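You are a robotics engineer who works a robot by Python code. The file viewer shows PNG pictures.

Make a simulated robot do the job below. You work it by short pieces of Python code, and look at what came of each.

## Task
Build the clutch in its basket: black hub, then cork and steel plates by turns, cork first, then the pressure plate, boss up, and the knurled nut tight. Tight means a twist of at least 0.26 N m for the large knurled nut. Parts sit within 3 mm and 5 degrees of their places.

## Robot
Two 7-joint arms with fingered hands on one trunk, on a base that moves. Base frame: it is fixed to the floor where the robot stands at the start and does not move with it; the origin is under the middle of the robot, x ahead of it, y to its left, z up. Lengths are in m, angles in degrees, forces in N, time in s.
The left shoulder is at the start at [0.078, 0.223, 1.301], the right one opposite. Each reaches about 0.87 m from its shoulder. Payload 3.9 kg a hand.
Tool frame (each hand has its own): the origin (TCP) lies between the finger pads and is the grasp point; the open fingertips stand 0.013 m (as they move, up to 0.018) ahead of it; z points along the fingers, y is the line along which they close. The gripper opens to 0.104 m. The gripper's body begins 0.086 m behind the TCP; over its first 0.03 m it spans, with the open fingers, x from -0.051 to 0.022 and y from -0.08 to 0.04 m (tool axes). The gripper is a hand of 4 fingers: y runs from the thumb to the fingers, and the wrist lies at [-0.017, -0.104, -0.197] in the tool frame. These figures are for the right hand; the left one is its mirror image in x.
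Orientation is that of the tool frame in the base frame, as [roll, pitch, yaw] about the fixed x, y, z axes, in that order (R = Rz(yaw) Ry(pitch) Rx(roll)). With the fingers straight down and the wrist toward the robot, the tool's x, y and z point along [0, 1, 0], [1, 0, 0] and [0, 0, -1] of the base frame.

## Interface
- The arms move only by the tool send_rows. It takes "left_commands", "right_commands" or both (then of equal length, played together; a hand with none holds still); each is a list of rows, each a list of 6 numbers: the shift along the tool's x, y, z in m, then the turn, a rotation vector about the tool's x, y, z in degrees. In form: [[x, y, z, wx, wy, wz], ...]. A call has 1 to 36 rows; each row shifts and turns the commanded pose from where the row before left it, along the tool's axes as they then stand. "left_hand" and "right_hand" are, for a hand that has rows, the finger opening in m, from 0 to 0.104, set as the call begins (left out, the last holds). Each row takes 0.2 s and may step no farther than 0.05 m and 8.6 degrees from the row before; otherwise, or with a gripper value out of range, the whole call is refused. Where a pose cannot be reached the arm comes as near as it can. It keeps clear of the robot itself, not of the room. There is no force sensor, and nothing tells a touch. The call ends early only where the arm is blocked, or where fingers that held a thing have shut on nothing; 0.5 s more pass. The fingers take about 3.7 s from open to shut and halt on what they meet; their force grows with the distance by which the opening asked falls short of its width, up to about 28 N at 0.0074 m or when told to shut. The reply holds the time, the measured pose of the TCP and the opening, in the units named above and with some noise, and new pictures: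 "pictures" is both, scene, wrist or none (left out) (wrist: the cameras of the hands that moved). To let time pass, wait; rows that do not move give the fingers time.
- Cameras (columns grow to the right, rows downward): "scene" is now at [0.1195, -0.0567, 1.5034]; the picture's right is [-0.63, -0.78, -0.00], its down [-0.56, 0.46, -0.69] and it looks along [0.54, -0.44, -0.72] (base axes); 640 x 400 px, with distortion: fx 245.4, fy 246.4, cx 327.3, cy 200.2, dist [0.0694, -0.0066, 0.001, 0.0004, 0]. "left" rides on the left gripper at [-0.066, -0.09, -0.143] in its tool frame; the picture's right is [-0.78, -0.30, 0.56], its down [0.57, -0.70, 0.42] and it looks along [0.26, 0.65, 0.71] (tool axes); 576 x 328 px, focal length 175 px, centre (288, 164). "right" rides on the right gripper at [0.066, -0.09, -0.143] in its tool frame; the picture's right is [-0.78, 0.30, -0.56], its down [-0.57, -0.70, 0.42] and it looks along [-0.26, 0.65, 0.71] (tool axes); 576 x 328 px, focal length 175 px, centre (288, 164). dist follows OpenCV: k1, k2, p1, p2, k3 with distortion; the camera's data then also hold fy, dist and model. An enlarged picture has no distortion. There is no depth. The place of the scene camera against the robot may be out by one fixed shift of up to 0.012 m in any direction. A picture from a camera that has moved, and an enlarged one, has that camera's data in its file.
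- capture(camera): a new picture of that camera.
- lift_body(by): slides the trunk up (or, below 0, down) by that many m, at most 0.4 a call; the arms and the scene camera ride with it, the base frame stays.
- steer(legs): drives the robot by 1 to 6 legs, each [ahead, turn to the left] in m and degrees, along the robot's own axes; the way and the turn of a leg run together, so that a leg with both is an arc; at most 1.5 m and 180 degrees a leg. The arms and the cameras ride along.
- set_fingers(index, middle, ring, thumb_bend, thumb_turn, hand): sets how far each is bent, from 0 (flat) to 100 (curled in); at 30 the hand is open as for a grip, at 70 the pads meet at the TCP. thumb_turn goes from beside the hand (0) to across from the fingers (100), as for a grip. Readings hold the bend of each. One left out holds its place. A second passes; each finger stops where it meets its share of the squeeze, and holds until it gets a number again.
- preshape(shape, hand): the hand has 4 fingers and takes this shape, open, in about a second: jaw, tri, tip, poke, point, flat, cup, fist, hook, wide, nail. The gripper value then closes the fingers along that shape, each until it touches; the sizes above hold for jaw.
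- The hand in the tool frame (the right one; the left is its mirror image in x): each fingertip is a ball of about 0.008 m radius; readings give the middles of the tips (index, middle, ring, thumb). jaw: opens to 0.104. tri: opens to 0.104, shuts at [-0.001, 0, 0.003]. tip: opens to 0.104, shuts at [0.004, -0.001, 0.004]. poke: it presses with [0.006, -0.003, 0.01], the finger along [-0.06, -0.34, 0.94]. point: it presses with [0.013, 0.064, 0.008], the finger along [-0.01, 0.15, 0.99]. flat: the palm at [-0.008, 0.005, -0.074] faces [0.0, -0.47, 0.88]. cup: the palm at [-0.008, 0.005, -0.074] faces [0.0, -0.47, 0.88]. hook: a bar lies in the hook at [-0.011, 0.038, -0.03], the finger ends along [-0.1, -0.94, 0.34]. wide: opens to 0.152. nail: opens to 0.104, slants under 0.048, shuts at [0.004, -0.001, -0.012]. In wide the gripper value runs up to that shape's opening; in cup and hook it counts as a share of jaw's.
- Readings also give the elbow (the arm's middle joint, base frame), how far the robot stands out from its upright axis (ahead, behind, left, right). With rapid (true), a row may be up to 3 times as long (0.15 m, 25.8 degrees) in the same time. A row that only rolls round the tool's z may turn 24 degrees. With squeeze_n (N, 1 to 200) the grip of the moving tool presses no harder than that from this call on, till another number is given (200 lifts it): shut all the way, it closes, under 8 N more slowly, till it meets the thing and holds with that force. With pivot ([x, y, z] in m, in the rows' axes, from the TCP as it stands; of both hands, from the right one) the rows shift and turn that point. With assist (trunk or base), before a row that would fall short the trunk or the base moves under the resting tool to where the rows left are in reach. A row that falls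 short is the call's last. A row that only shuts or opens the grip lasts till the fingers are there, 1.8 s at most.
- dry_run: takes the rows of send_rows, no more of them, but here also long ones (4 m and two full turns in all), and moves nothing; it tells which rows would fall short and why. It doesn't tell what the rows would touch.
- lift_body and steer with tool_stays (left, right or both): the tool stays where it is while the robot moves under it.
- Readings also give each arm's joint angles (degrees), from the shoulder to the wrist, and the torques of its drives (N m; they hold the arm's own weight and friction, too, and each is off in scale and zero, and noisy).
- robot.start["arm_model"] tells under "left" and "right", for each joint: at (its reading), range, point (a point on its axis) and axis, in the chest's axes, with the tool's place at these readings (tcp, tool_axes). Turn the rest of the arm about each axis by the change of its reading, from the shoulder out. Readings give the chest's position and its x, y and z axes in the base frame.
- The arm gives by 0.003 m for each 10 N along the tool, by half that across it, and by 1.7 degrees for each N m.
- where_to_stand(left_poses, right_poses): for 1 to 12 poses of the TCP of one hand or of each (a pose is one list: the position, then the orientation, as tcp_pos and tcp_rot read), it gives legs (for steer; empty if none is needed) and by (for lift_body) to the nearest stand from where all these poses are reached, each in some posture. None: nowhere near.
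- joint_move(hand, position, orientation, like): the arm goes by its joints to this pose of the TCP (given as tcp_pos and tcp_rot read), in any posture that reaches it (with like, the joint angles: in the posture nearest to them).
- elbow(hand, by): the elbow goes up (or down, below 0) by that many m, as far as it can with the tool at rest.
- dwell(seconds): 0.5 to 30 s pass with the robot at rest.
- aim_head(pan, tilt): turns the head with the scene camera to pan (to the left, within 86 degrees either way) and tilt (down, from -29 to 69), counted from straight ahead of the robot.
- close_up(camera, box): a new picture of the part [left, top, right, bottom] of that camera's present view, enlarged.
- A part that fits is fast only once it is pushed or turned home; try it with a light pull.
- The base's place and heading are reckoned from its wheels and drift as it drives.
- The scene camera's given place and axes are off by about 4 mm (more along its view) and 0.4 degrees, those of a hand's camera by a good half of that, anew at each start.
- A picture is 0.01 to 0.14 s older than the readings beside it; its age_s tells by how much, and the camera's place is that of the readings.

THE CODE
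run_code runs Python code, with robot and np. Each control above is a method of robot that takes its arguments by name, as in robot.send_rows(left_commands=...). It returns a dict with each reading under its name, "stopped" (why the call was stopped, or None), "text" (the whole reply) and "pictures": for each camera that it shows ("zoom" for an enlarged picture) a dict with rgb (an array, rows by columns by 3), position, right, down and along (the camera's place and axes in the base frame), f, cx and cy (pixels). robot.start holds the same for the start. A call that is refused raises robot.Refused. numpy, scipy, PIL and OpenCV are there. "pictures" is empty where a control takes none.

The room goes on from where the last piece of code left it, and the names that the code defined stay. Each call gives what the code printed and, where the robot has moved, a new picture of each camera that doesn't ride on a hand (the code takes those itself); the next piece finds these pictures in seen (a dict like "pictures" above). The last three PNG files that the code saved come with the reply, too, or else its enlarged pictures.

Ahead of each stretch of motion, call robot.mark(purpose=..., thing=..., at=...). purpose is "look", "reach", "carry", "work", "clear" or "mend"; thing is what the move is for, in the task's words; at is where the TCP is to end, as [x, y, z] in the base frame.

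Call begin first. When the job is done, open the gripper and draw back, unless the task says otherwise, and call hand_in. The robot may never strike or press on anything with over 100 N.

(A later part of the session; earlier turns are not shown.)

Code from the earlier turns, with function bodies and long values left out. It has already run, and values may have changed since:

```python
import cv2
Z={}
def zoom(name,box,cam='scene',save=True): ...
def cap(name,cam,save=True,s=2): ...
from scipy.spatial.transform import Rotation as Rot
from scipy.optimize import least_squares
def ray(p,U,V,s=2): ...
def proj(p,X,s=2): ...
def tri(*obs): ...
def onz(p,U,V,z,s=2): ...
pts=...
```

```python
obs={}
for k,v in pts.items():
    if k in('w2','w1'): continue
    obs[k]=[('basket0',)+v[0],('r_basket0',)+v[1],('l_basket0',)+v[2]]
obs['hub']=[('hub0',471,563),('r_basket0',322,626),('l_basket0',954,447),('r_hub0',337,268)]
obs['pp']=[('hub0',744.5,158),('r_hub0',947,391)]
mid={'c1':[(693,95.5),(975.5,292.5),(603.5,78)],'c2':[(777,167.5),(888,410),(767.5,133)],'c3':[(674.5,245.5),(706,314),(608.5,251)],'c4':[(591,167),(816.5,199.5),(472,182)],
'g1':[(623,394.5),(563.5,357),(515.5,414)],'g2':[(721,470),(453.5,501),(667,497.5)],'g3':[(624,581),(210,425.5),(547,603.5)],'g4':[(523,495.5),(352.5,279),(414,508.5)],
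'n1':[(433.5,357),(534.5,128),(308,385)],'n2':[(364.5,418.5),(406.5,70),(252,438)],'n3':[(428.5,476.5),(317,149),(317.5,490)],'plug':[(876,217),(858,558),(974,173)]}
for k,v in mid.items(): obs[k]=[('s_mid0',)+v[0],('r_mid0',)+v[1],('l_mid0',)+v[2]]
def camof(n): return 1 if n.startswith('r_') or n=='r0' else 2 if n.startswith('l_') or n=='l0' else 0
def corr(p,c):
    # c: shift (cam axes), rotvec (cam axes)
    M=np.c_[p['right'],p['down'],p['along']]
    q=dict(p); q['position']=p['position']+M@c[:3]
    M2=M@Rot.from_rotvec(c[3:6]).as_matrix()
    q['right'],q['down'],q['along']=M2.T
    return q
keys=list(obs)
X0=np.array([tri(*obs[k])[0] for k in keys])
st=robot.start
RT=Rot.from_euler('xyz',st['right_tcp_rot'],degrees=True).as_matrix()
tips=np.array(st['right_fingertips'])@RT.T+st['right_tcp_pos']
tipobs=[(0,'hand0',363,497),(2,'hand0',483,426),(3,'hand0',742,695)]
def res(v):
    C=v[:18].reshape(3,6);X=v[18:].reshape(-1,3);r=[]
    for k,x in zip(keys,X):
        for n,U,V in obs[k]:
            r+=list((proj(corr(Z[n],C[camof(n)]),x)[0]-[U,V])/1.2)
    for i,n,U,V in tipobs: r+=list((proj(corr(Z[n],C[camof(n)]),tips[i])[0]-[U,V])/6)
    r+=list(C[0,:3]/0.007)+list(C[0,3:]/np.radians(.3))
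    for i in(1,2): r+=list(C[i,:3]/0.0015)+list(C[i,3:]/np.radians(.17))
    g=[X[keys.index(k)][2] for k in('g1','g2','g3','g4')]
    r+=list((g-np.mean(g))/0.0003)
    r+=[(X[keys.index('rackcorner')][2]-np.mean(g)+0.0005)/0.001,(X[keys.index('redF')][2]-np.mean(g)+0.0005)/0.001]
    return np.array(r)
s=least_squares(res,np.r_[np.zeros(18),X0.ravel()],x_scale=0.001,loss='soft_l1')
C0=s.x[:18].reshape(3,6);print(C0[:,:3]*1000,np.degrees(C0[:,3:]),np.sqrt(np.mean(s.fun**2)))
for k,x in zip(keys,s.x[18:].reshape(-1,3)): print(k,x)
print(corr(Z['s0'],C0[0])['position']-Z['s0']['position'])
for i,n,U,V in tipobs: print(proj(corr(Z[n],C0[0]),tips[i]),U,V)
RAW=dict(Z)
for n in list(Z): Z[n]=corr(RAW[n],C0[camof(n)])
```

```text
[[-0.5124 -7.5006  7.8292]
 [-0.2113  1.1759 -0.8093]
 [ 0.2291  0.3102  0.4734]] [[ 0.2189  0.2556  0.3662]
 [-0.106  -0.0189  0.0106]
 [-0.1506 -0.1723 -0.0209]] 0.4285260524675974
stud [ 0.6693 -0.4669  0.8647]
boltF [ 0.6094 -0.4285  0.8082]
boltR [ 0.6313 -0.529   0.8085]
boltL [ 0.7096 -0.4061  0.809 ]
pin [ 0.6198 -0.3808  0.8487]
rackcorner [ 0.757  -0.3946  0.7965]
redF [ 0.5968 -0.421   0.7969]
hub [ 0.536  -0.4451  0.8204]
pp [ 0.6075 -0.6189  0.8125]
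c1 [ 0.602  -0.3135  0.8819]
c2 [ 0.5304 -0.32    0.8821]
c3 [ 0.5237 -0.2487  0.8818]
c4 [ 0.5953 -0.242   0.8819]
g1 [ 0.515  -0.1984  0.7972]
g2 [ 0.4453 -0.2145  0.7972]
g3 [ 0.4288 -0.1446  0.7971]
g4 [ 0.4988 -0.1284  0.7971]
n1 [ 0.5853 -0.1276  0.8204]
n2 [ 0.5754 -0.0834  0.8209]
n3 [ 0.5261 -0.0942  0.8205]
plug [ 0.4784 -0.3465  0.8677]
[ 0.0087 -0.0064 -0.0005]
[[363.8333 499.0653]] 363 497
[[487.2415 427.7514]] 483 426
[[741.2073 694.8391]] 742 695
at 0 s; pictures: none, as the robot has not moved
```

```python
ZT=0.7965
S=np.array([0.6693,-0.4669,0.8647])
def pol(X,c=S): 
    d=X-c; return 'r=%.1f ang=%.1f h=%.1f'%(np.hypot(d[0],d[1])*1000,np.degrees(np.arctan2(d[1],d[0])),(X[2]-ZT)*1000)
for nm,o in {'frontwall TR outer':[('basket0',680,486),('r_basket0',484,364),('l_basket0',651,301)],
 'frontwall BR outer':[('basket0',680,556),('r_basket0',455,394),('l_basket0',633,359)],
 'frontwall TL outer':[('basket0',476,468),('r_basket0',445,225),('l_basket0',440,345),('l_rack0',957,530)],
 'frontwall BL outer':[('basket0',480,537),('l_basket0',433,402),('l_rack0',945,617)],
 'next TL outer':[('basket0',750,466),('r_basket0',521,412),('l_basket0',722,268)],
 'next BL outer':[('basket0',750,535),('r_basket0',492,441),('l_basket0',702,331)],
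 'back TL outer':[('basket0',565,125),('r_basket0',729,178),('l_basket0',484,106)],
 'back BL inner':[('basket0',570,208),('l_basket0',479,176)],
 'back TR outer':[('basket0',751,144),('r_basket0',761,215),('l_basket0',679,54)],
 }.items():
    X,e=tri(*o);print(nm,X,pol(X),e)
def onaxis(p,U,V,c):
    o,d=ray(p,U,V); t=((c[:2]-o[:2])@d[:2])/(d[:2]@d[:2]); X=o+t*d; return (X[2]-ZT)*1000,np.linalg.norm(X[:2]-c[:2])*1000
print('shaft base',onaxis('basket0',587,371,S),onaxis('basket0',656,371,S),'shaft top',onaxis('basket0',584,298,S),onaxis('basket0',654,298,S),'thread',onaxis('basket0',595,243,S),onaxis('basket0',639,243,S),onaxis('basket0',618,289,S))
H=np.array([0.536,-0.4451,0.8204])
print('hub')
for uv in [(305,268),(370,268),(337,236),(337,300),(277,268),(395,268),(336,211),(336,328)]: print(pol(onz('r_hub0',*uv,H[2]),H))
X,e=tri(('hub0',463,683),('l_basket0',944,569),('r_hub0',198,308));print(pol(X,H),e)
X,e=tri(('hub0',462,716),('l_basket0',918,605),('r_hub0',179,328));print(pol(X,H),e)
for uv in [(277,163),(355,164),(399,188),(442,253),(448,300),(417,370),(375,399),(291,404),(243,379),(198,308),(194,259),(233,188),(352,183),(386,203),(427,259),(429,298)]: print(pol(onz('r_hub0',*uv,ZT+0.013),H))
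P=np.array([0.6075,-0.6189,0.8125])
print('pp')
for uv in [(726,158),(763,158),(665,160),(823,160),(744,215)]: print(pol(onz('hub0',*uv,P[2]),P))
for uv in [(567,185),(918,195),(742,68),(750,314)]: print(pol(onz('hub0',*uv,ZT+0.004),P))
print('nut',onz('rack0',851,312,ZT+.015),onz('rack0',795,314,ZT+.015),onz('rack0',908,314,ZT+.015))
print('table corners',onz('rack0',672,142,ZT),onz('hub0',1175,203,ZT),onz('hub0',680,780,ZT),onz('rack0',5,607,ZT),onz('s_mid0',530,790,ZT))
print('rack',onz('rack0',452,763,ZT),onz('rack0',801,478,ZT),onz('rack0',198,607,ZT))
print('rack top',*tri(('rack0',419,657),('r_rack0',302,342),('l_rack0',465,487)),*tri(('rack0',197,527),('r_rack0',373,148),('l_rack0',172,455)),*tri(('rack0',468,619),('r_rack0',366,370),('l_rack0',523,426)))
```

```text
frontwall TR outer [ 0.6168 -0.4425  0.8431] r=57.9 ang=155.0 h=46.6 [0.0002 0.0002 0.0001]
frontwall BR outer [ 0.6164 -0.4422  0.8222] r=58.3 ang=155.0 h=25.7 [0.0011 0.0005 0.0006]
frontwall TL outer [ 0.6502 -0.4122  0.8421] r=57.9 ang=109.2 h=45.6 [0.0003 0.0005 0.0005 0.0003]
frontwall BL outer [ 0.6471 -0.4097  0.8235] r=61.3 ang=111.3 h=27.0 [0.0002 0.0002 0.0002]
next TL outer [ 0.6125 -0.4586  0.8415] r=57.4 ang=171.7 h=45.0 [0.0001 0.0007 0.0005]
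next BL outer [ 0.6122 -0.4588  0.8199] r=57.6 ang=171.9 h=23.4 [0.0005 0.0003 0.0004]
back TL outer [ 0.7061 -0.4755  0.8656] r=37.8 ang=-13.1 h=69.1 [0.0045 0.0028 0.0029]
back BL inner [ 0.7179 -0.4897  0.8245] r=53.6 ang=-25.2 h=28.0 [0.0001 0.0001]
back TR outer [ 0.6609 -0.4836  0.8906] r=18.7 ang=-116.7 h=94.1 [0.0119 0.0161 0.0106]
shaft base (np.float64(25.798296218042193), np.float64(7.916970974285047)) (np.float64(24.983449053078033), np.float64(7.961929899508882)) shaft top (np.float64(49.263671168993774), np.float64(7.851193713294532)) (np.float64(48.480650638545896), np.float64(7.973756590294723)) thread (np.float64(66.20803353170234), np.float64(4.847678830288242)) (np.float64(65.73458784569142), np.float64(4.969375471924596)) (np.float64(51.62796471655784), np.float64(0.094676244721314))
hub
r=8.0 ang=123.8 h=23.9
r=8.4 ang=-57.2 h=23.9
r=8.3 ang=30.4 h=23.9
r=8.3 ang=-150.3 h=23.9
r=14.9 ang=123.6 h=23.9
r=14.8 ang=-57.0 h=23.9
r=14.8 ang=31.2 h=23.9
r=15.4 ang=-151.1 h=23.9
r=31.8 ang=135.7 h=12.5 [0.0001 0.0004 0.0004]
r=32.0 ang=135.9 h=-1.8 [0.0001 0.0004 0.0003]
r=32.9 ang=51.2 h=13.0
r=33.3 ang=15.4 h=13.0
r=33.3 ang=-7.3 h=13.0
r=33.0 ang=-43.6 h=13.0
r=33.2 ang=-65.8 h=13.0
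r=32.9 ang=-102.4 h=13.0
r=32.7 ang=-126.0 h=13.0
r=32.4 ang=-163.7 h=13.0
r=32.1 ang=173.0 h=13.0
r=31.6 ang=135.5 h=13.0
r=32.0 ang=113.0 h=13.0
r=32.4 ang=74.7 h=13.0
r=27.9 ang=14.2 h=13.0
r=27.6 ang=-7.0 h=13.0
r=28.5 ang=-44.9 h=13.0
r=28.0 ang=-66.3 h=13.0
pp
r=5.6 ang=52.2 h=16.0
r=5.8 ang=-131.4 h=16.0
r=24.3 ang=52.9 h=16.0
r=24.1 ang=-132.2 h=16.0
r=25.1 ang=135.4 h=16.0
r=53.6 ang=50.0 h=4.0
r=54.4 ang=-134.0 h=4.0
r=54.3 ang=-44.9 h=4.0
r=54.7 ang=138.4 h=4.0
nut [ 0.8308 -0.6006  0.8115] [ 0.8415 -0.5861  0.8115] [ 0.8182 -0.6141  0.8115]
table corners [ 0.9606 -0.6235  0.7965] [ 0.5192 -0.7199  0.7965] [ 0.4599 -0.4523  0.7965] [ 0.8967 -0.3275  0.7965] [ 0.3759 -0.0615  0.7965]
rack [ 0.7559 -0.3943  0.7965] [ 0.7906 -0.5484  0.7965] [ 0.8597 -0.3723  0.7965]
rack top [ 0.7601 -0.3917  0.8356] [0.0012 0.0022 0.001 ] [ 0.8504 -0.3734  0.8345] [0.0002 0.0002 0.0002] [ 0.7671 -0.4124  0.834 ] [0.0004 0.0011 0.0008]
at 0 s; pictures: none, as the robot has not moved
```

```python
BA=np.radians(12.4)
eu=np.array([np.cos(BA),np.sin(BA),0]); ev=np.array([-np.sin(BA),np.cos(BA),0]); ez=np.array([0,0,1.])
def bench(X): return np.array([(X-S)@eu,(X-S)@ev,X[2]-ZT])*1000
def onplane(p,U,V,X0,n):
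    c,d=ray(p,U,V);return c+d*((X0-c)@n)/(d@n)
for nm,o in {'tab2 near-top':[('rack0',468,334),('r_rack0',587,237),('l_rack0',565,12)],
 'tab2 side':[('rack0',571,515),('r_rack0',487,395),('l_rack0',685,234)],
 'tab2 far':[('rack0',322,243),('r_rack0',616,107),('l_rack0',327,30)],
 'tab3 top':[('rack0',546,281),('r_rack0',663,283)],'tab3 far':[('rack0',392,196),('r_rack0',689,154)],
 'tab5 top':[('rack0',681,185),('r_rack0',815,372)],'tab5 far':[('rack0',527,105),('r_rack0',832,242)],
 'slot1':[('rack0',473,640),('r_rack0',366,380),('l_rack0',531,452)],
 'slot2a':[('rack0',535,568),('r_rack0',447,408),('l_rack0',607,343)],
 'slot3a':[('rack0',601,516),('l_rack0',694,257)],
 'slot4a':[('rack0',666,467),('l_rack0',784,166)],
 'slot5a':[('rack0',726,417),('r_rack0',665,526),('l_rack0',872,76)],
 }.items():
    X,e=tri(*o);print(nm,X,bench(X),e)
zoom('rackA',[274,158,304,193]);zoom('rackB',[284,147,320,182]);zoom('r_rackA',[260,108,305,152],'right')
for n in('rackA','rackB','r_rackA'): RAW[n]=Z[n];Z[n]=corr(RAW[n],C0[camof(n)])
```

```text
tab2 near-top [ 0.789  -0.4385  0.9116] [123.0429   1.9972 115.0589] [0.0022 0.001  0.0013]
tab2 side [ 0.7592 -0.4449  0.8615] [92.5562  2.163  65.0118] [0.0007 0.0016 0.001 ]
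tab2 far [ 0.8474 -0.4263  0.9127] [182.6259   1.4492 116.1546] [0.0003 0.0002 0.0002]
tab3 top [ 0.7948 -0.4662  0.9115] [122.6705 -26.3033 115.0062] [0.0003 0.0003]
tab3 far [ 0.8529 -0.4536  0.9129] [182.2029 -26.4755 116.3535] [0.0003 0.0003]
tab5 top [ 0.8078 -0.5225  0.911 ] [123.3407 -84.096  114.5282] [0.0005 0.0005]
tab5 far [ 0.8665 -0.5097  0.9122] [183.4255 -84.125  115.7296] [0.0001 0.0001]
slot1 [ 0.7687 -0.4144  0.8252] [108.3749  29.9429  28.6507] [0.0012 0.0014 0.0009]
slot2a [ 0.7743 -0.4401  0.8332] [108.3171   3.5996  36.7102] [0.0004 0.0002 0.0002]
slot3a [ 0.78   -0.4675  0.8334] [107.9888 -24.3401  36.8816] [0. 0.]
slot4a [ 0.7849 -0.4946  0.8344] [106.9427 -51.8385  37.899 ] [0.0002 0.0002]
slot5a [ 0.7925 -0.523   0.8334] [108.2472 -81.2008  36.9104] [0.0002 0.0003 0.0002]
rackA (397, 640, 3) 2800.8 755.7 478.4
rackB (397, 640, 3) 2807.0 608.6 604.0
r_rackA (328, 576, 3) 1304.1 329.0 417.5
at 0 s; pictures: rackA.png, rackB.png, r_rackA.png
```

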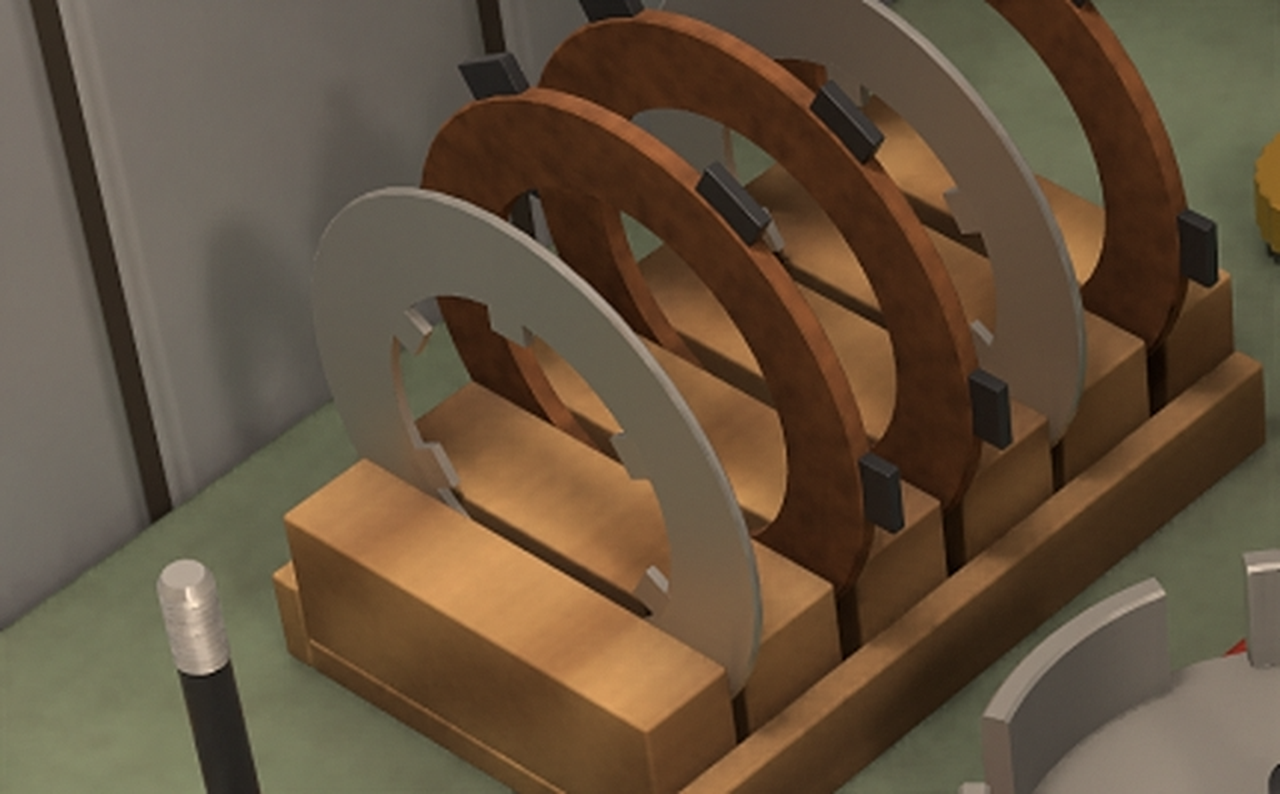

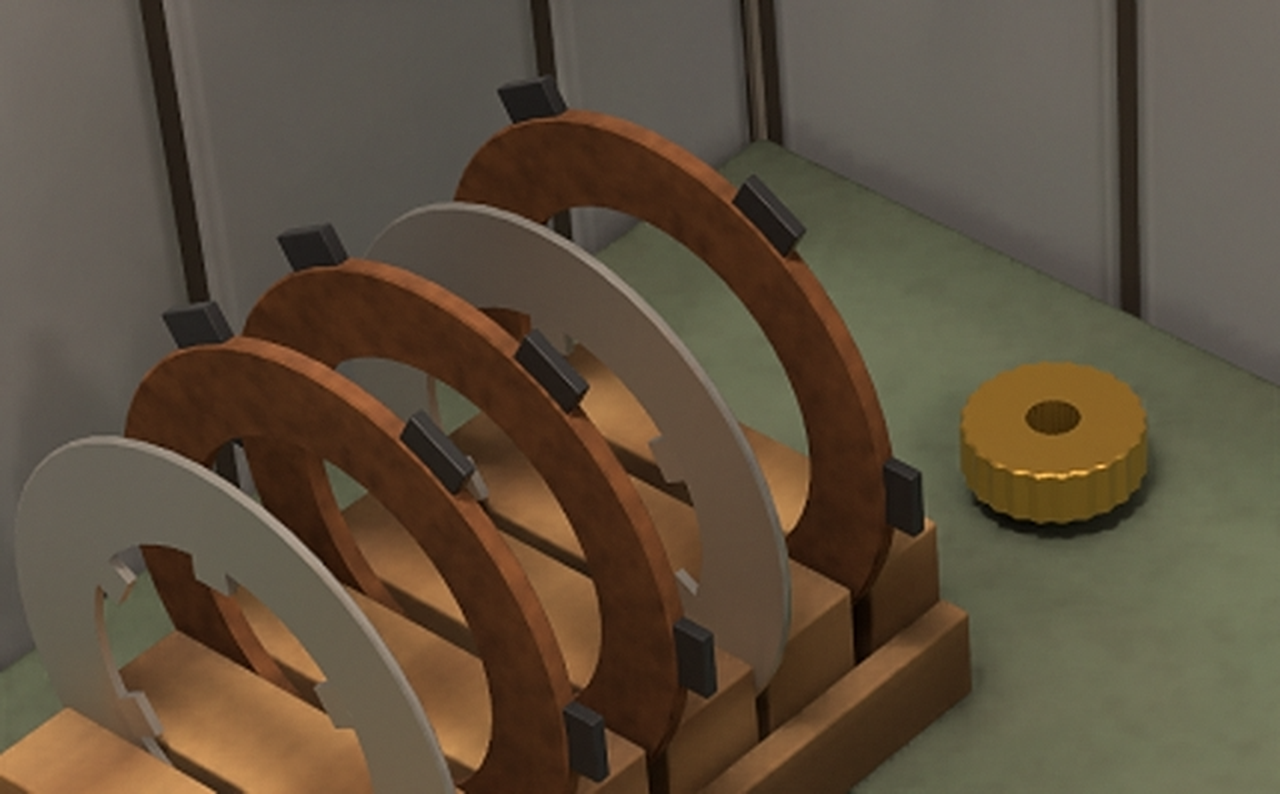

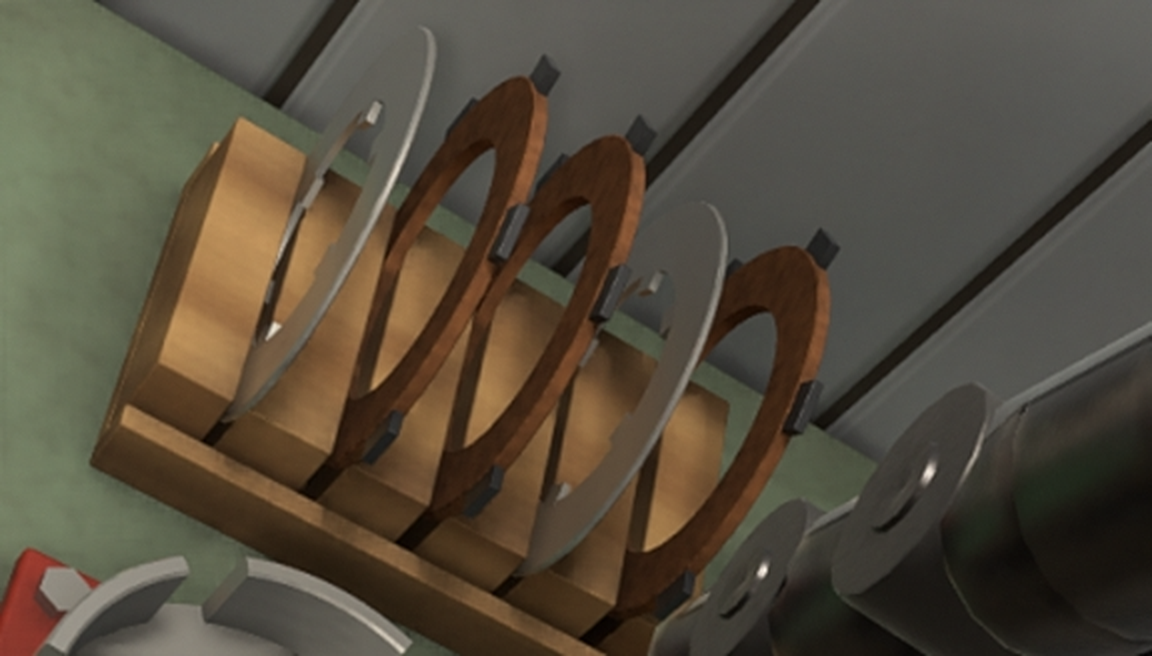

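```python
def circfit(P2):
    P2=np.array(P2);A=np.c_[2*P2,np.ones(len(P2))];s=np.linalg.lstsq(A,(P2**2).sum(1),rcond=None)[0];r=np.sqrt(s[2]+s[0]**2+s[1]**2)
    return s[:2],r,np.linalg.norm(P2-s[:2],axis=1)-r
def pl(n,uvs,v): return np.array([bench(onplane(n,*uv,S+ev*v/1000,ev))[[0,2]] for uv in uvs])
print('steel outer',circfit(pl('rackA',[(314,270),(345,208),(400,195),(480,222),(560,281),(640,368),(700,460),(745,560),(758,630),(342,425)],30.5)))
print('steel outer L',circfit(pl('l_rack0',[(189,290),(215,200),(280,147),(350,131),(440,148),(510,210),(555,290),(563,370)],30.5)))
print('steel inner',circfit(pl('rackA',[(392,350),(402,410),(440,296),(480,304),(570,368),(605,418),(665,530)],30.5)))
print('teeth',pl('rackA',[(487,305),(491,331),(526,348),(523,324),(611,436),(629,479),(650,478)],30.5))
print('cork outer',circfit(pl('rackA',[(422,180),(450,120),(510,100),(580,117),(660,170),(790,320),(840,420),(862,520),(850,578)],3.3)))
print('cork inner',circfit(pl('rackA',[(508,212),(550,190),(600,200),(700,275),(760,370),(786,460),(775,518)],3.3)))
print('tab',pl('rackA',[(698,180),(707,167),(757,229),(749,243),(860,460),(889,473),(893,533),(866,517)],3.3))
print('steel4',circfit(pl('rackB',[(368,247),(420,211),(480,213),(560,252),(640,321),(710,415),(765,520),(787,620),(775,680)],-55)))
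print('cork5',circfit(pl('rackB',[(455,195),(490,138),(550,117),(620,133),(700,187),(830,340),(875,440),(887,530),(870,585)],-82)))
print('cork3',circfit(pl('rackB',[(243,328),(275,284),(330,265),(400,283),(480,337),(610,490),(660,590),(678,680),(662,745)],-25)))
```

```text
steel outer (array([154.2154,  57.4596]), np.float64(53.70838333669652), array([-0.3672,  0.7849,  0.9096,  0.4385, -0.5076, -1.1305, -1.1043,  0.3869,  1.2706, -0.7446]))
steel outer L (array([152.9527,  58.8245]), np.float64(54.17401100602101), array([-0.404 ,  0.587 , -0.1264, -0.224 ,  0.5941, -0.7193, -0.1003,  0.3781]))
steel inner (array([154.0122,  58.9811]), np.float64(33.09381847028541), array([ 0.1321, -0.3989,  0.3749,  0.2829,  0.2308, -1.518 ,  0.8437]))
teeth [[157.6906  92.6024]
 [157.8092  86.7839]
 [149.2358  87.3896]
 [148.9785  92.8301]
 [130.5712  77.4343]
 [127.5849  69.2844]
 [122.0804  72.4707]]
cork outer (array([153.8236,  61.8193]), np.float64(53.91210004574705), array([-0.5309,  0.1629,  0.3714,  0.5019, -0.2714, -0.6094, -0.1932,  0.4475,  0.1082]))
cork inner (array([152.5916,  63.4708]), np.float64(35.67126319837996), array([-0.151 , -0.0369,  0.1019,  0.4862, -0.5188, -0.2591,  0.3673]))
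tab [[130.4775 115.8972]
 [127.7982 119.948 ]
 [117.3586 111.8241]
 [119.7794 107.6242]
 [ 98.5846  70.4573]
 [ 91.7483  71.1597]
 [ 92.3583  57.0475]
 [ 98.6827  57.3042]]
steel4 (array([156.1567,  54.9186]), np.float64(55.54397726806222), array([-0.9961,  0.409 ,  0.9777,  0.4646, -0.2333, -1.3068, -0.2046,  0.6697,  0.1782]))
cork5 (array([153.9861,  61.4409]), np.float64(54.58681729134522), array([-0.6873,  0.1785,  0.8307,  0.6215, -0.9451, -0.7651,  0.2629,  0.6281, -0.1567]))
cork3 (array([153.6843,  62.3603]), np.float64(54.29528282462782), array([-0.5318, -0.1154,  0.7937,  0.6272, -0.5251, -1.0114,  0.1749,  0.6626, -0.1033]))
at 0 s; pictures: none, as the robot has not moved
```

```python
print('floor at skirting',[bench(onz('s_mid0',*uv,0)) for uv in[(940,368),(1100,472),(1228,560)]])
print('leg',bench(onz('s_mid0',1048,503,0)))
# room corner: vertical line seen from scene and right camera
def vline(a,b):
    (c1,d1),(c2,d2)=ray(*a),ray(*b);t=np.linalg.solve(np.c_[d1[:2],-d2[:2]],(c2-c1)[:2]);return c1+t[0]*d1
print('corner',bench(vline(('rack0',668,100),('r0',900,57))))
print('back wall groove',bench(vline(('rack0',120,520),('r_rack0',403,133))),bench(vline(('l_rack0',68,510),('r_rack0',403,133))))
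print('stud top',bench(tri(('rack0',136,563),('l_rack0',204,333))[0]), bench(tri(('s0',540,368),('r0',466,188),('l0',786,66))[0]),bench(tri(('s0',473,375),('r0',432,125),('l0',687,113))[0]))
print('poster',tri(('s0',362,343),('l0',558,104))[0],tri(('s_mid0',394,305),('l_mid0',262,342))[0])
for k,x in zip(keys,s.x[18:].reshape(-1,3)): print(k,bench(x).round(0),end='; ')
print('\nrobot',bench(np.zeros(3)))
print('base lamp',*tri(('r0',62,578),('l0',974,655)))
T0=np.array(st['right_tcp_pos'])
for nm,uv,x in [('MCP',(478,268),.012),('PIP',(397,410),.022),('DIP',(365,473),.021),('tCMC',(680,305),.005),('tMCP',(691,511),.014),('tIP',(712,639),.012)]:
    print(nm,(onplane('hand0',*uv,T0+RT[:,0]*x,RT[:,0])-T0)@RT)
AM=st['arm_model']
def fk(q,hand='right',full=False):
    m=AM[hand];R=np.eye(3);t=np.zeros(3);Ps=[];As=[]
    for i in range(7):
        p=np.array(m['point'][i]);a=np.array(m['axis'][i]);a=a/np.linalg.norm(a)
        Ps.append(R@p+t);As.append(R@a)
        th=np.radians(q[i]-m['at'][i]);K=np.array([[0,-a[2],a[1]],[a[2],0,-a[0]],[-a[1],a[0],0]])
        Ri=np.eye(3)+np.sin(th)*K+(1-np.cos(th))*K@K
        t=t+R@(p-Ri@p);R=R@Ri
    pos=R@np.array(m['tcp'])+t;Rt=R@np.array(m['tool_axes']).T
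    return (pos,Rt,np.array(Ps),np.array(As)) if full else (pos,Rt)
print(fk(st['right_joint angles'],full=True))
r=robot.dry_run(right_commands=[[0,0.1,0.2,0,0,0]]);print(r['text']);print(r.keys())
```

```text
floor at skirting [array([  31.7565, -200.6494, -796.5   ]), array([-184.3355, -206.5014, -796.5   ]), array([-343.76  , -206.1648, -796.5   ])]
leg [-158.6173 -141.1604 -796.5   ]
corner [ 252.1188 -216.2685   16.5014]
back wall groove [262.0132  33.7325  -7.8676] [262.5012  33.6313  -5.6224]
stud top [ 65.3887 165.2571 177.3593] [ 61.246  166.7346 178.0589] [131.847  239.2342 178.2145]
poster [ 0.7898 -0.0943  1.0666] [ 0.6556 -0.1292  0.783 ]
stud [-0.  0. 68.]; boltF [-50.  50.  12.]; boltR [-50. -52.  12.]; boltL [52. 51. 12.]; pin [-30.  95.  52.]; rackcorner [101.  52.   0.]; redF [-61.  60.   0.]; hub [-126.   50.   24.]; pp [ -93. -135.   16.]; c1 [-33. 164.  85.]; c2 [-104.  173.   86.]; c3 [-95. 244.  85.]; c4 [-24. 236.  85.]; g1 [-93. 295.   1.]; g2 [-165.  295.    1.]; g3 [-166.  366.    1.]; g4 [-94. 367.   1.]; n1 [ -9. 349.  24.]; n2 [ -9. 395.  24.]; n3 [-60. 395.  24.]; plug [-161.  159.   71.]; 
robot [-553.4268  599.7306 -796.5   ]
base lamp [ 0.1487 -0.1163  0.2377] [0.0031 0.0031]
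MCP [ 0.012   0.031  -0.0782]
PIP [ 0.022   0.0424 -0.0375]
DIP [ 0.021   0.0517 -0.0132]
tCMC [ 0.005  -0.022  -0.0895]
tMCP [ 0.014  -0.0426 -0.0495]
tIP [ 0.012  -0.055  -0.0188]
(array([ 0.4048, -0.4506, -0.1444]), array([[-0.0007,  1.    , -0.0012],
       [ 1.    ,  0.0007, -0.0005],
       [-0.0005, -0.0012, -1.    ]]), array([[ 0.0699, -0.1533,  0.0001],
       [ 0.0577, -0.2217,  0.0039],
       [ 0.0239, -0.2978, -0.0205],
       [-0.0288, -0.4887, -0.0717],
       [ 0.0786, -0.4822, -0.0372],
       [ 0.3006, -0.4674,  0.0523],
       [ 0.3336, -0.4674,  0.0083]]), array([[ 0.    , -0.9553,  0.2957],
       [-0.8049,  0.1755,  0.5669],
       [-0.3893, -0.8772, -0.2812],
       [-0.2924, -0.1718,  0.9407],
       [ 0.8886,  0.3145,  0.3338],
       [ 0.2609, -0.9452,  0.1962],
       [ 0.6009, -0.    , -0.7993]]))
every row is in reach
right fingertips at the last pose, as now bent (base frame): [[0.564, -0.439, 0.952], [0.565, -0.462, 0.951], [0.564, -0.486, 0.955], [0.445, -0.451, 0.954]]
dict_keys(['stopped', 'text', 'every row is in reach', 'right fingertips at the last pose, as now bent (base frame)', 'pictures'])
at 0 s; pictures: scene
```

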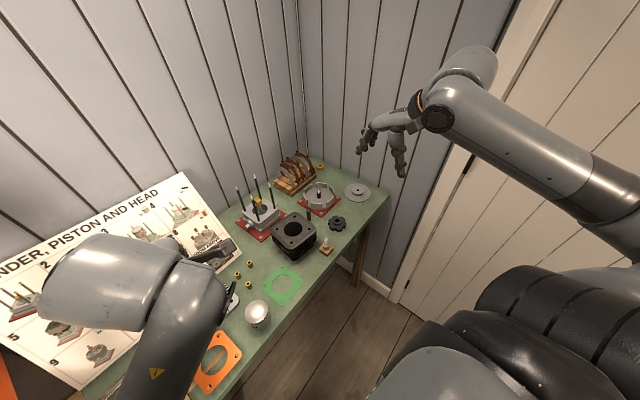

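```python
def B(u,v,h): return np.array([S[0],S[1],ZT])+eu*u/1000+ev*v/1000+ez*h/1000
def Rz(a): return Rot.from_euler('z',a,degrees=True).as_matrix()
def Rx(a): return Rot.from_euler('x',a,degrees=True).as_matrix()
def Ry(a): return Rot.from_euler('y',a,degrees=True).as_matrix()
def Rdown(psi):
    y=Rz(psi)@eu; z=-ez; return np.c_[np.cross(y,z),y,z]
def Rpick(al=30):
    z=np.sin(np.radians(al))*eu-np.cos(np.radians(al))*ez;y=-ev;return np.c_[np.cross(y,z),y,z]
def Rplace(az,th):
    d=Rz(az)@eu;z=d*np.cos(np.radians(th))-ez*np.sin(np.radians(th));x=np.cross(d,ez);return np.c_[x,np.cross(z,x),z]
def rpy(R): return Rot.from_matrix(R).as_euler('xyz',degrees=True)
LIM=np.array(AM['right']['range'])
def ik(p,R,q0,hand='right',it=60):
    q=np.array(q0,float);mid=LIM.mean(1);half=(LIM[:,1]-LIM[:,0])/2
    for k in range(it):
        pos,Rt,Ps,As=fk(q,hand,True)
        e=np.r_[p-pos,0.3*Rot.from_matrix(R@Rt.T).as_rotvec()]
        J=np.r_[np.cross(As,pos-Ps).T,0.3*As.T]
        Ji=J.T@np.linalg.inv(J@J.T+1e-4*np.eye(6))
        g=-((q-mid)/half)**5*0.4*(k<it-5)
        dq=Ji@e+(np.eye(7)-Ji@J)@g
        dq*=min(1,0.3/np.abs(dq).max())
        q=np.clip(q+np.degrees(dq),LIM[:,0],LIM[:,1])
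    return q,np.linalg.norm(e),Ps
poses=[('hub',B(-126,50,25),Rdown(-25)),('hubin',B(0,0,50),Rdown(-16)),('p5',B(130,-84,102),Rpick()),('p5up',B(120,-84,220),Rpick()),('place',B(-43,24,52),Rplace(-29,12)),('p1',B(130,30,100),Rpick()),('pp',B(-93,-135,15),Rdown(-30)),('nut',B(129,-165,12),Rdown(-90)),('n-130',B(0,0,70),Rdown(-150)),('n-90',B(0,0,70),Rdown(-90)),('n0',B(0,0,70),Rdown(0)),('n50',B(0,0,70),Rdown(50))]
def evalstand(x,y,hd,zc,verbose=True):
    q=np.array(st['right_joint angles']);Rc=Rz(hd);c=np.array([x,y,zc]);out=[]
    for n,p,R in poses:
        q,e,Ps=ik(Rc.T@(p-c),Rc.T@R,q)
        m=np.minimum(q-LIM[:,0],LIM[:,1]-q).min();out.append((e,m))
        if verbose: print('  %-6s'%n,q.round(0),'err %.3f marg %.0f'%(e,m),'elbow',bench(Rc@Ps[3]+c).round(0))
    return np.array(out)
for sd in [(0.15,-0.1,0,1.25),(0.22,-0.08,-30,1.25),(0.18,-0.15,-20,1.25),(0.15,-0.15,10,1.25)]:
    print(sd,bench(np.array([sd[0],sd[1],0]))[:2]);evalstand(*sd)
print(robot.where_to_stand(right_poses=[list(p)+list(rpy(R)) for n,p,R in poses])['text'])
```

```text
(0.15, -0.1, 0, 1.25) [-428.3995  469.8531]
  hub    [-32.  56. -16. 128.   3. -51.  60.] err 0.000 marg 16 elbow [-563.   38.  306.]
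  hubin  [ -1.  67. -28. 112.  28. -46.  50.] err 0.000 marg 32 elbow [-444.  -23.  328.]
  p5     [ 18.  16.   1.  82. -18. -68.  94.] err 0.000 marg 39 elbow [-302.  137.  200.]
  p5up   [ 25.  12.  10.  94. -19. -83.  80.] err 0.000 marg 32 elbow [-265.  150.  212.]
  place  [-19. -23.   7. 119. -14. -55. 172.] err 0.008 marg 0 elbow [-436.  357.  190.]
  p1     [ 14.   8.  -9.  90. -28. -76. 102.] err 0.000 marg 31 elbow [-315.  184.  182.]
  pp     [-18.  47.   2. 102.  31. -48.  26.] err 0.000 marg 42 elbow [-509.   44.  260.]
  nut    [ 52.  33. -55.  26.  31. -63.  95.] err 0.000 marg 24 elbow [-184.   88.  321.]
  n-130  [  46.  -17.   52.   64.  -73. -104.  112.] err 0.000 marg 6 elbow [-184.  283.  263.]
  n-90   [ 10.  -0.   3.  95. -36. -95.  72.] err 0.000 marg 20 elbow [-327.  221.  174.]
  n0     [ -6.  44.  -5. 112.  41. -60.   5.] err 0.000 marg 32 elbow [-450.   41.  244.]
  n50    [  9.  61. -14.  95.  91. -66. -55.] err 0.000 marg 49 elbow [-396.  -19.  316.]
(0.22, -0.08, -30, 1.25) [-355.7378  474.3551]
  hub    [  4.  53. -47. 122.  10. -54.  48.] err 0.000 marg 22 elbow [-574.   77.  264.]
  hubin  [ 30.  45. -53. 102.  30. -52.  35.] err 0.000 marg 42 elbow [-454.   28.  277.]
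  p5     [ 36.  10. -34.  69.  -9. -65. 103.] err 0.000 marg 33 elbow [-315.  117.  237.]
  p5up   [ 41.  14. -30.  83.  -3. -81.  96.] err 0.000 marg 34 elbow [-309.   93.  258.]
  place  [-18. -21. -17. 110. -15. -57. 167.] err 0.000 marg 2 elbow [-416.  378.  189.]
  p1     [ 30.   5. -41.  79. -18. -75. 109.] err 0.000 marg 28 elbow [-324.  158.  211.]
  pp     [ 22.  54. -45.  94.  35. -43.  34.] err 0.000 marg 50 elbow [-510.   26.  291.]
  nut    [  70.   -1. -122.    9.   87.  -53.   93.] err 0.043 marg 7 elbow [-211.  104.  361.]
  n-130  [ 76. -23. -86.   2.  69. -86. 114.] err 0.253 marg 0 elbow [-166.  258.  362.]
  n-90   [ 170.   23.    5.    2.  159. -115. -172.] err 1.275 marg 0 elbow [-390.  297.  777.]
  n0     [ 170.  -23.   -3.    2.  160. -115. -172.] err 1.241 marg 0 elbow [-272.  444.  649.]
  n50    [ 170.   -0.  -44.    2.  101. -115. -172.] err 1.201 marg 0 elbow [-322.  362.  739.]
(0.18, -0.15, -20, 1.25) [-409.8361  414.5774]
  hub    [ -1.  49. -47. 125.  -0. -62.  57.] err 0.000 marg 19 elbow [-567.    9.  247.]
  hubin  [ 25.  45. -50. 106.  22. -57.  45.] err 0.000 marg 38 elbow [-451.  -36.  266.]
  p5     [ 32.   9. -28.  72. -17. -70. 106.] err 0.000 marg 32 elbow [-321.   80.  223.]
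  p5up   [ 36.   9. -22.  85. -14. -85.  96.] err 0.000 marg 30 elbow [-304.   70.  239.]
  place  [-24. -23. -19. 109. -27. -52. 172.] err 0.042 marg 0 elbow [-462.  331.  199.]
  p1     [ 28.   2. -37.  77. -24. -79. 114.] err 0.000 marg 25 elbow [-324.  120.  208.]
  pp     [ 10.  54. -37. 102.  23. -48.  45.] err 0.000 marg 42 elbow [-530.  -34.  276.]
  nut    [  68.    0. -124.    5.   90.  -56.   96.] err 0.022 marg 3 elbow [-207.   71.  355.]
  n-130  [ 73. -23. -89.   2.  73. -90. 115.] err 0.287 marg 0 elbow [-190.  233.  351.]
  n-90   [ 170.   13.   12.    2.  164. -115. -172.] err 1.264 marg 0 elbow [-384.  279.  761.]
  n0     [ 170.  -23.   -1.    2.  163. -115. -172.] err 1.226 marg 0 elbow [-322.  399.  649.]
  n50    [ 170.  -17.  -40.    2.  108. -115. -172.] err 1.218 marg 0 elbow [-327.  370.  684.]
(0.15, -0.15, 10, 1.25) [-439.1363  421.0195]
  hub    [-44.  33.  -9. 133.  -5. -54.  49.] err 0.000 marg 11 elbow [-571.   67.  270.]
  hubin  [-20.  48.  -7. 119.  19. -56.  41.] err 0.000 marg 25 elbow [-453.  -14.  266.]
  p5     [ 10.  12.  10.  92. -23. -71.  93.] err 0.000 marg 35 elbow [-301.  128.  181.]
  p5up   [ 19.   8.  18. 103. -26. -86.  77.] err 0.000 marg 29 elbow [-252.  149.  194.]
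  place  [-28. -23.   6. 124. -20. -51. 172.] err 0.065 marg 0 elbow [-462.  313.  200.]
  p1     [  7.   6.  -3.  98. -33. -79. 103.] err 0.000 marg 29 elbow [-314.  166.  171.]
  pp     [-26.  23.  20. 111.  22. -57.  13.] err 0.000 marg 33 elbow [-491.   84.  208.]
  nut    [ 35.  17.  23.  44. -33. -71.  77.] err 0.000 marg 40 elbow [-183.  112.  248.]
  n-130  [ 51. -23.  70.  76. -83. -99. 110.] err 0.000 marg 0 elbow [-166.  302.  274.]
  n-90   [  4.  -3.   7. 103. -40. -97.  73.] err 0.000 marg 18 elbow [-331.  205.  167.]
  n0     [-18.  36.   6. 120.  33. -63.   6.] err 0.000 marg 24 elbow [-450.   28.  226.]
  n50    [-11.  62.   1. 106.  88. -62. -49.] err 0.000 marg 38 elbow [-402.  -59.  316.]
legs: [[0.0, -14.0], [0.3092, 0.0], [0.0, 14.0]]
by: -0.1
at 0 s; pictures: scene
```

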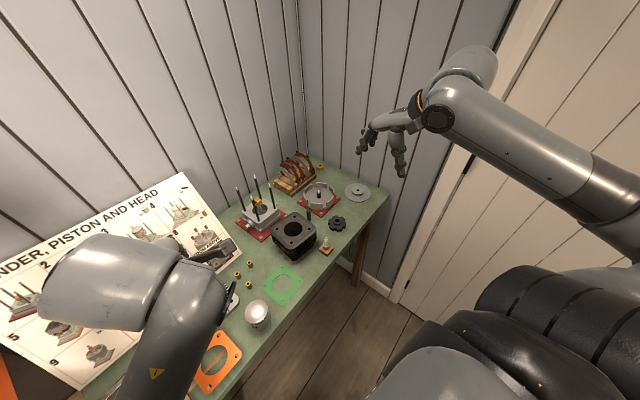

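```python
for az in(-29,1,31): print(az,np.degrees(Rot.from_matrix(Rplace(az,12)@Rpick().T).magnitude()))
def pplace(az): return B(-48*np.cos(np.radians(az)),-48*np.sin(np.radians(az)),50)
poses=[('hub',B(-126,50,25),Rdown(-25)),('hubin',B(0,0,50),Rdown(-16)),('p5',B(130,-84,102),Rpick()),('p5up',B(120,-84,220),Rpick()),('pl31',pplace(31),Rplace(31,12)),('pl31r',pplace(31),Rplace(31,12)@Rz(22)),('pl1',pplace(1),Rplace(1,18)),('pl-29',pplace(-29),Rplace(-29,12)),('p1',B(130,30,100),Rpick()),('pp',B(-93,-135,15),Rdown(-30)),('n50',B(0,0,70),Rdown(50)),('n0',B(0,0,70),Rdown(0)),('n-90',B(0,0,70),Rdown(-90)),('nut',B(129,-165,12),Rdown(-70))]
for sd in [(0.2,-0.08,0,1.25),(0.2,-0.08,-10,1.30),(0.2,-0.08,-15,1.2)]:
    print(sd,bench(np.array([sd[0],sd[1],0]))[:2]);evalstand(*sd)
print([onz('r0',*uv,0.2).round(3) for uv in[(0,470),(100,500),(155,545),(145,610),(100,655)]])
print([onz('l0',*uv,0.2).round(3) for uv in[(790,650),(830,608),(930,588),(1000,605),(1090,655)]])
```

```text
-29 117.1564863623458
1 98.98062997716646
31 85.63001594573156
(0.2, -0.08, 0, 1.25) [-375.2712  478.6498]
  hub    [-43.  30.  -3. 132.   7. -51.  30.] err 0.000 marg 12 elbow [-563.  163.  262.]
  hubin  [-17.  46.  -6. 118.  26. -56.  27.] err 0.000 marg 26 elbow [-452.   57.  255.]
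  p5     [ 10.  15.   5.  93. -17. -69.  89.] err 0.000 marg 38 elbow [-291.  156.  184.]
  p5up   [ 18.  13.  12. 104. -17. -85.  77.] err 0.000 marg 30 elbow [-250.  158.  195.]
  pl31   [-22.  29.  22. 108.  70. -75. 119.] err 0.000 marg 36 elbow [-471.  121.  217.]
  pl31r  [-22.  53.  11.  99.  99. -69. 133.] err 0.000 marg 39 elbow [-470.   34.  291.]
  pl1    [-21.  -5.  22. 125.  27. -78. 140.] err 0.000 marg 18 elbow [-429.  278.  174.]
  pl-29  [-28. -23.   7. 125.  -7. -55. 168.] err 0.001 marg 0 elbow [-417.  376.  200.]
  p1     [  5.   9.  -8. 101. -28. -77.  99.] err 0.000 marg 32 elbow [-310.  196.  171.]
  pp     [-25.  38.  13. 106.  33. -50.  14.] err 0.000 marg 38 elbow [-486.   90.  245.]
  n50    [ -3.  64.  -5. 102.  94. -65. -57.] err 0.000 marg 42 elbow [-393.  -12.  325.]
  n0     [-18.  63.  -6. 119.  47. -46.  15.] err 0.000 marg 25 elbow [-451.    5.  322.]
  n-90   [  1.   1.   3. 105. -35. -95.  69.] err 0.000 marg 20 elbow [-320.  234.  165.]
  nut    [ 27.  23.   6.  56. -11. -62.  57.] err 0.000 marg 46 elbow [-215.  113.  232.]
(0.2, -0.08, -10, 1.3) [-375.2712  478.6498]
  hub    [-23.  57. -30. 120.  -2. -43.  61.] err 0.000 marg 24 elbow [-553.   60.  343.]
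  hubin  [  7.  61. -41. 106.  23. -41.  48.] err 0.000 marg 38 elbow [-439.    2.  350.]
  p5     [ 18.  14.  -9.  77. -19. -61.  98.] err 0.000 marg 37 elbow [-305.  145.  245.]
  p5up   [ 21.  15.  -5.  93. -15. -78.  87.] err 0.000 marg 37 elbow [-292.  137.  252.]
  pl31   [ -9.  29.   7.  96.  66. -71. 115.] err 0.000 marg 44 elbow [-466.  120.  251.]
  pl31r  [ -2.  48.  -7.  88.  93. -70. 130.] err 0.000 marg 42 elbow [-459.   42.  307.]
  pl1    [-15.  -3.  12. 112.  23. -71. 138.] err 0.000 marg 20 elbow [-435.  275.  217.]
  pl-29  [-22. -23.   3. 111. -10. -48. 166.] err 0.000 marg 0 elbow [-412.  376.  243.]
  p1     [ 12.   8. -20.  86. -28. -70. 107.] err 0.000 marg 31 elbow [-322.  187.  228.]
  pp     [ -7.  60. -24.  95.  29. -33.  41.] err 0.000 marg 49 elbow [-492.   21.  348.]
  n50    [ 20.  58. -31.  90.  93. -61. -61.] err 0.000 marg 54 elbow [-384.   -9.  361.]
  n0     [  5.  61. -33. 108.  43. -41.  17.] err 0.000 marg 36 elbow [-445.    3.  352.]
  n-90   [  7.   4. -12.  91. -31. -90.  79.] err 0.000 marg 25 elbow [-343.  208.  220.]
  nut    [ 46.  24. -40.  27.  13. -47.  75.] err 0.000 marg 25 elbow [-201.   94.  336.]
(0.2, -0.08, -15, 1.2) [-375.2712  478.6498]
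  hub    [-15.  71. -29. 135.  12. -53.  62.] err 0.000 marg 9 elbow [-564.   23.  295.]
  hubin  [ 18.  67. -41. 117.  35. -52.  45.] err 0.000 marg 27 elbow [-452.  -17.  289.]
  p5     [ 26.  17. -15.  85. -11. -75.  94.] err 0.000 marg 40 elbow [-301.  117.  167.]
  p5up   [ 34.  13.  -6.  94. -13. -89.  82.] err 0.000 marg 26 elbow [-260.  123.  186.]
  pl31   [ -5.  40.   3. 109.  72. -74. 129.] err 0.000 marg 35 elbow [-499.   82.  181.]
  pl31r  [  6.  66. -17. 100. 107. -65. 140.] err 0.000 marg 32 elbow [-491.   -5.  282.]
  pl1    [ -9.  -3.   8. 124.  20. -87. 144.] err 0.000 marg 20 elbow [-423.  267.  114.]
  pl-29  [-20. -21.  -8. 124. -15. -64. 170.] err 0.000 marg 2 elbow [-416.  371.  140.]
  p1     [ 21.   7. -22.  94. -24. -83.  99.] err 0.000 marg 30 elbow [-305.  174.  143.]
  pp     [ -4.  57. -13. 107.  37. -51.  29.] err 0.000 marg 37 elbow [-517.   31.  241.]
  n50    [ 29.  61. -31.  98.  96. -68. -53.] err 0.000 marg 46 elbow [-399.  -23.  293.]
  n0     [ 18.  69. -35. 116.  53. -49.  20.] err 0.000 marg 28 elbow [-455.  -21.  299.]
  n-90   [  16.    8.  -18.   99.  -24. -105.   75.] err 0.000 marg 10 elbow [-329.  172.  135.]
  nut    [ 45.  20. -21.  45.   1. -64.  63.] err 0.000 marg 43 elbow [-230.   87.  235.]
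[array([0.237, 0.09 , 0.2  ]), array([ 0.247, -0.052,  0.2  ]), array([ 0.217, -0.176,  0.2  ]), array([ 0.134, -0.241,  0.2  ]), array([ 0.071, -0.235,  0.2  ])]
[array([0.22 , 0.157, 0.2  ]), array([0.257, 0.044, 0.2  ]), array([ 0.236, -0.131,  0.2  ]), array([ 0.189, -0.202,  0.2  ]), array([ 0.112, -0.251,  0.2  ])]
at 0 s; pictures: none, as the robot has not moved
```

```python
print('left leg',bench(onz('r0',92,408,0)),onz('r0',92,408,0),'blue',bench(onz('l0',737,598,0)),bench(onz('r0',18,408,0)))
zoom('r_floor',[0,140,240,328],'right');zoom('l_floor',[280,200,576,328],'left')
for sd in [(0.175,-0.122,0,1.30),(0.175,-0.122,5,1.27)]:
    print(sd,bench(np.array([sd[0],sd[1],0]))[:2]);evalstand(*sd)
```

```text
left leg [-149.197   686.2135 -796.5   ] [0.3762 0.1713 0.    ] blue [-185.2517  788.471  -796.5   ] [-181.6619  782.3378 -796.5   ]
r_floor (328, 576, 3) 305.2 502.5 41.9
l_floor (328, 576, 3) 340.4 15.6 8.9
(0.175, -0.122, 0, 1.3) [-408.7069  442.9979]
  hub    [-32.  53. -25. 122.  -9. -46.  68.] err 0.000 marg 22 elbow [-547.   23.  345.]
  hubin  [ -3.  64. -35. 110.  16. -42.  58.] err 0.000 marg 34 elbow [-431.  -40.  361.]
  p5     [ 12.  13.  -1.  82. -23. -64.  99.] err 0.000 marg 36 elbow [-309.  130.  235.]
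  p5up   [ 16.  12.   4.  98. -20. -80.  86.] err 0.000 marg 35 elbow [-289.  131.  241.]
  pl31   [-17.  21.  16. 103.  61. -72. 116.] err 0.000 marg 41 elbow [-472.  115.  242.]
  pl31r  [-14.  40.   7.  95.  85. -72. 133.] err 0.000 marg 39 elbow [-470.   36.  286.]
  pl1    [-21.  -7.  15. 117.  20. -68. 141.] err 0.000 marg 16 elbow [-454.  256.  224.]
  pl-29  [-26. -23.   4. 113. -15. -45. 172.] err 0.024 marg 0 elbow [-442.  339.  248.]
  p1     [  8.   7. -13.  89. -32. -72. 108.] err 0.000 marg 30 elbow [-324.  169.  223.]
  pp     [-22.  54. -11. 100.  22. -36.  44.] err 0.000 marg 44 elbow [-503.    1.  337.]
  n50    [  8.  65. -24.  97.  93. -55. -56.] err 0.000 marg 47 elbow [-388.  -50.  374.]
  n0     [ -6.  63. -25. 112.  36. -40.  27.] err 0.000 marg 32 elbow [-442.  -37.  361.]
  n-90   [  3.   2.  -5.  95. -34. -92.  80.] err 0.000 marg 23 elbow [-346.  193.  216.]
  nut    [ 33.  22.  -6.  40. -10. -55.  69.] err 0.000 marg 38 elbow [-218.   85.  297.]
(0.175, -0.122, 5, 1.27) [-408.7069  442.9979]
  hub    [-43.  39. -11. 129.  -5. -48.  51.] err 0.000 marg 15 elbow [-565.   76.  302.]
  hubin  [-18.  58. -15. 116.  20. -48.  47.] err 0.000 marg 28 elbow [-446.  -18.  315.]
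  p5     [  8.  14.   5.  90. -21. -68.  94.] err 0.000 marg 37 elbow [-302.  136.  201.]
  p5up   [ 16.  11.  12. 103. -21. -84.  80.] err 0.000 marg 31 elbow [-265.  144.  209.]
  pl31   [-22.  20.  23. 110.  63. -75. 119.] err 0.000 marg 34 elbow [-473.  117.  219.]
  pl31r  [-23.  40.  16. 102.  87. -73. 136.] err 0.000 marg 36 elbow [-476.   35.  269.]
  pl1    [-24.  -8.  20. 124.  22. -72. 143.] err 0.000 marg 15 elbow [-452.  258.  198.]
  pl-29  [-29. -23.   6. 121. -14. -49. 172.] err 0.029 marg 0 elbow [-445.  339.  222.]
  p1     [  5.   7.  -7.  97. -31. -76. 104.] err 0.000 marg 30 elbow [-318.  174.  190.]
  pp     [-27.  34.  11. 107.  26. -49.  20.] err 0.000 marg 37 elbow [-498.   66.  257.]
  n50    [ -6.  63.  -6. 103.  90. -61. -54.] err 0.000 marg 41 elbow [-396.  -42.  338.]
  n0     [-19.  57.  -7. 118.  39. -47.  19.] err 0.000 marg 26 elbow [-452.  -17.  316.]
  n-90   [  1.  -0.   2. 102. -37. -95.  75.] err 0.000 marg 20 elbow [-335.  208.  185.]
  nut    [ 25.  22.   7.  54. -13. -62.  62.] err 0.000 marg 45 elbow [-224.   93.  247.]
at 0 s; pictures: r_floor.png, l_floor.png
```

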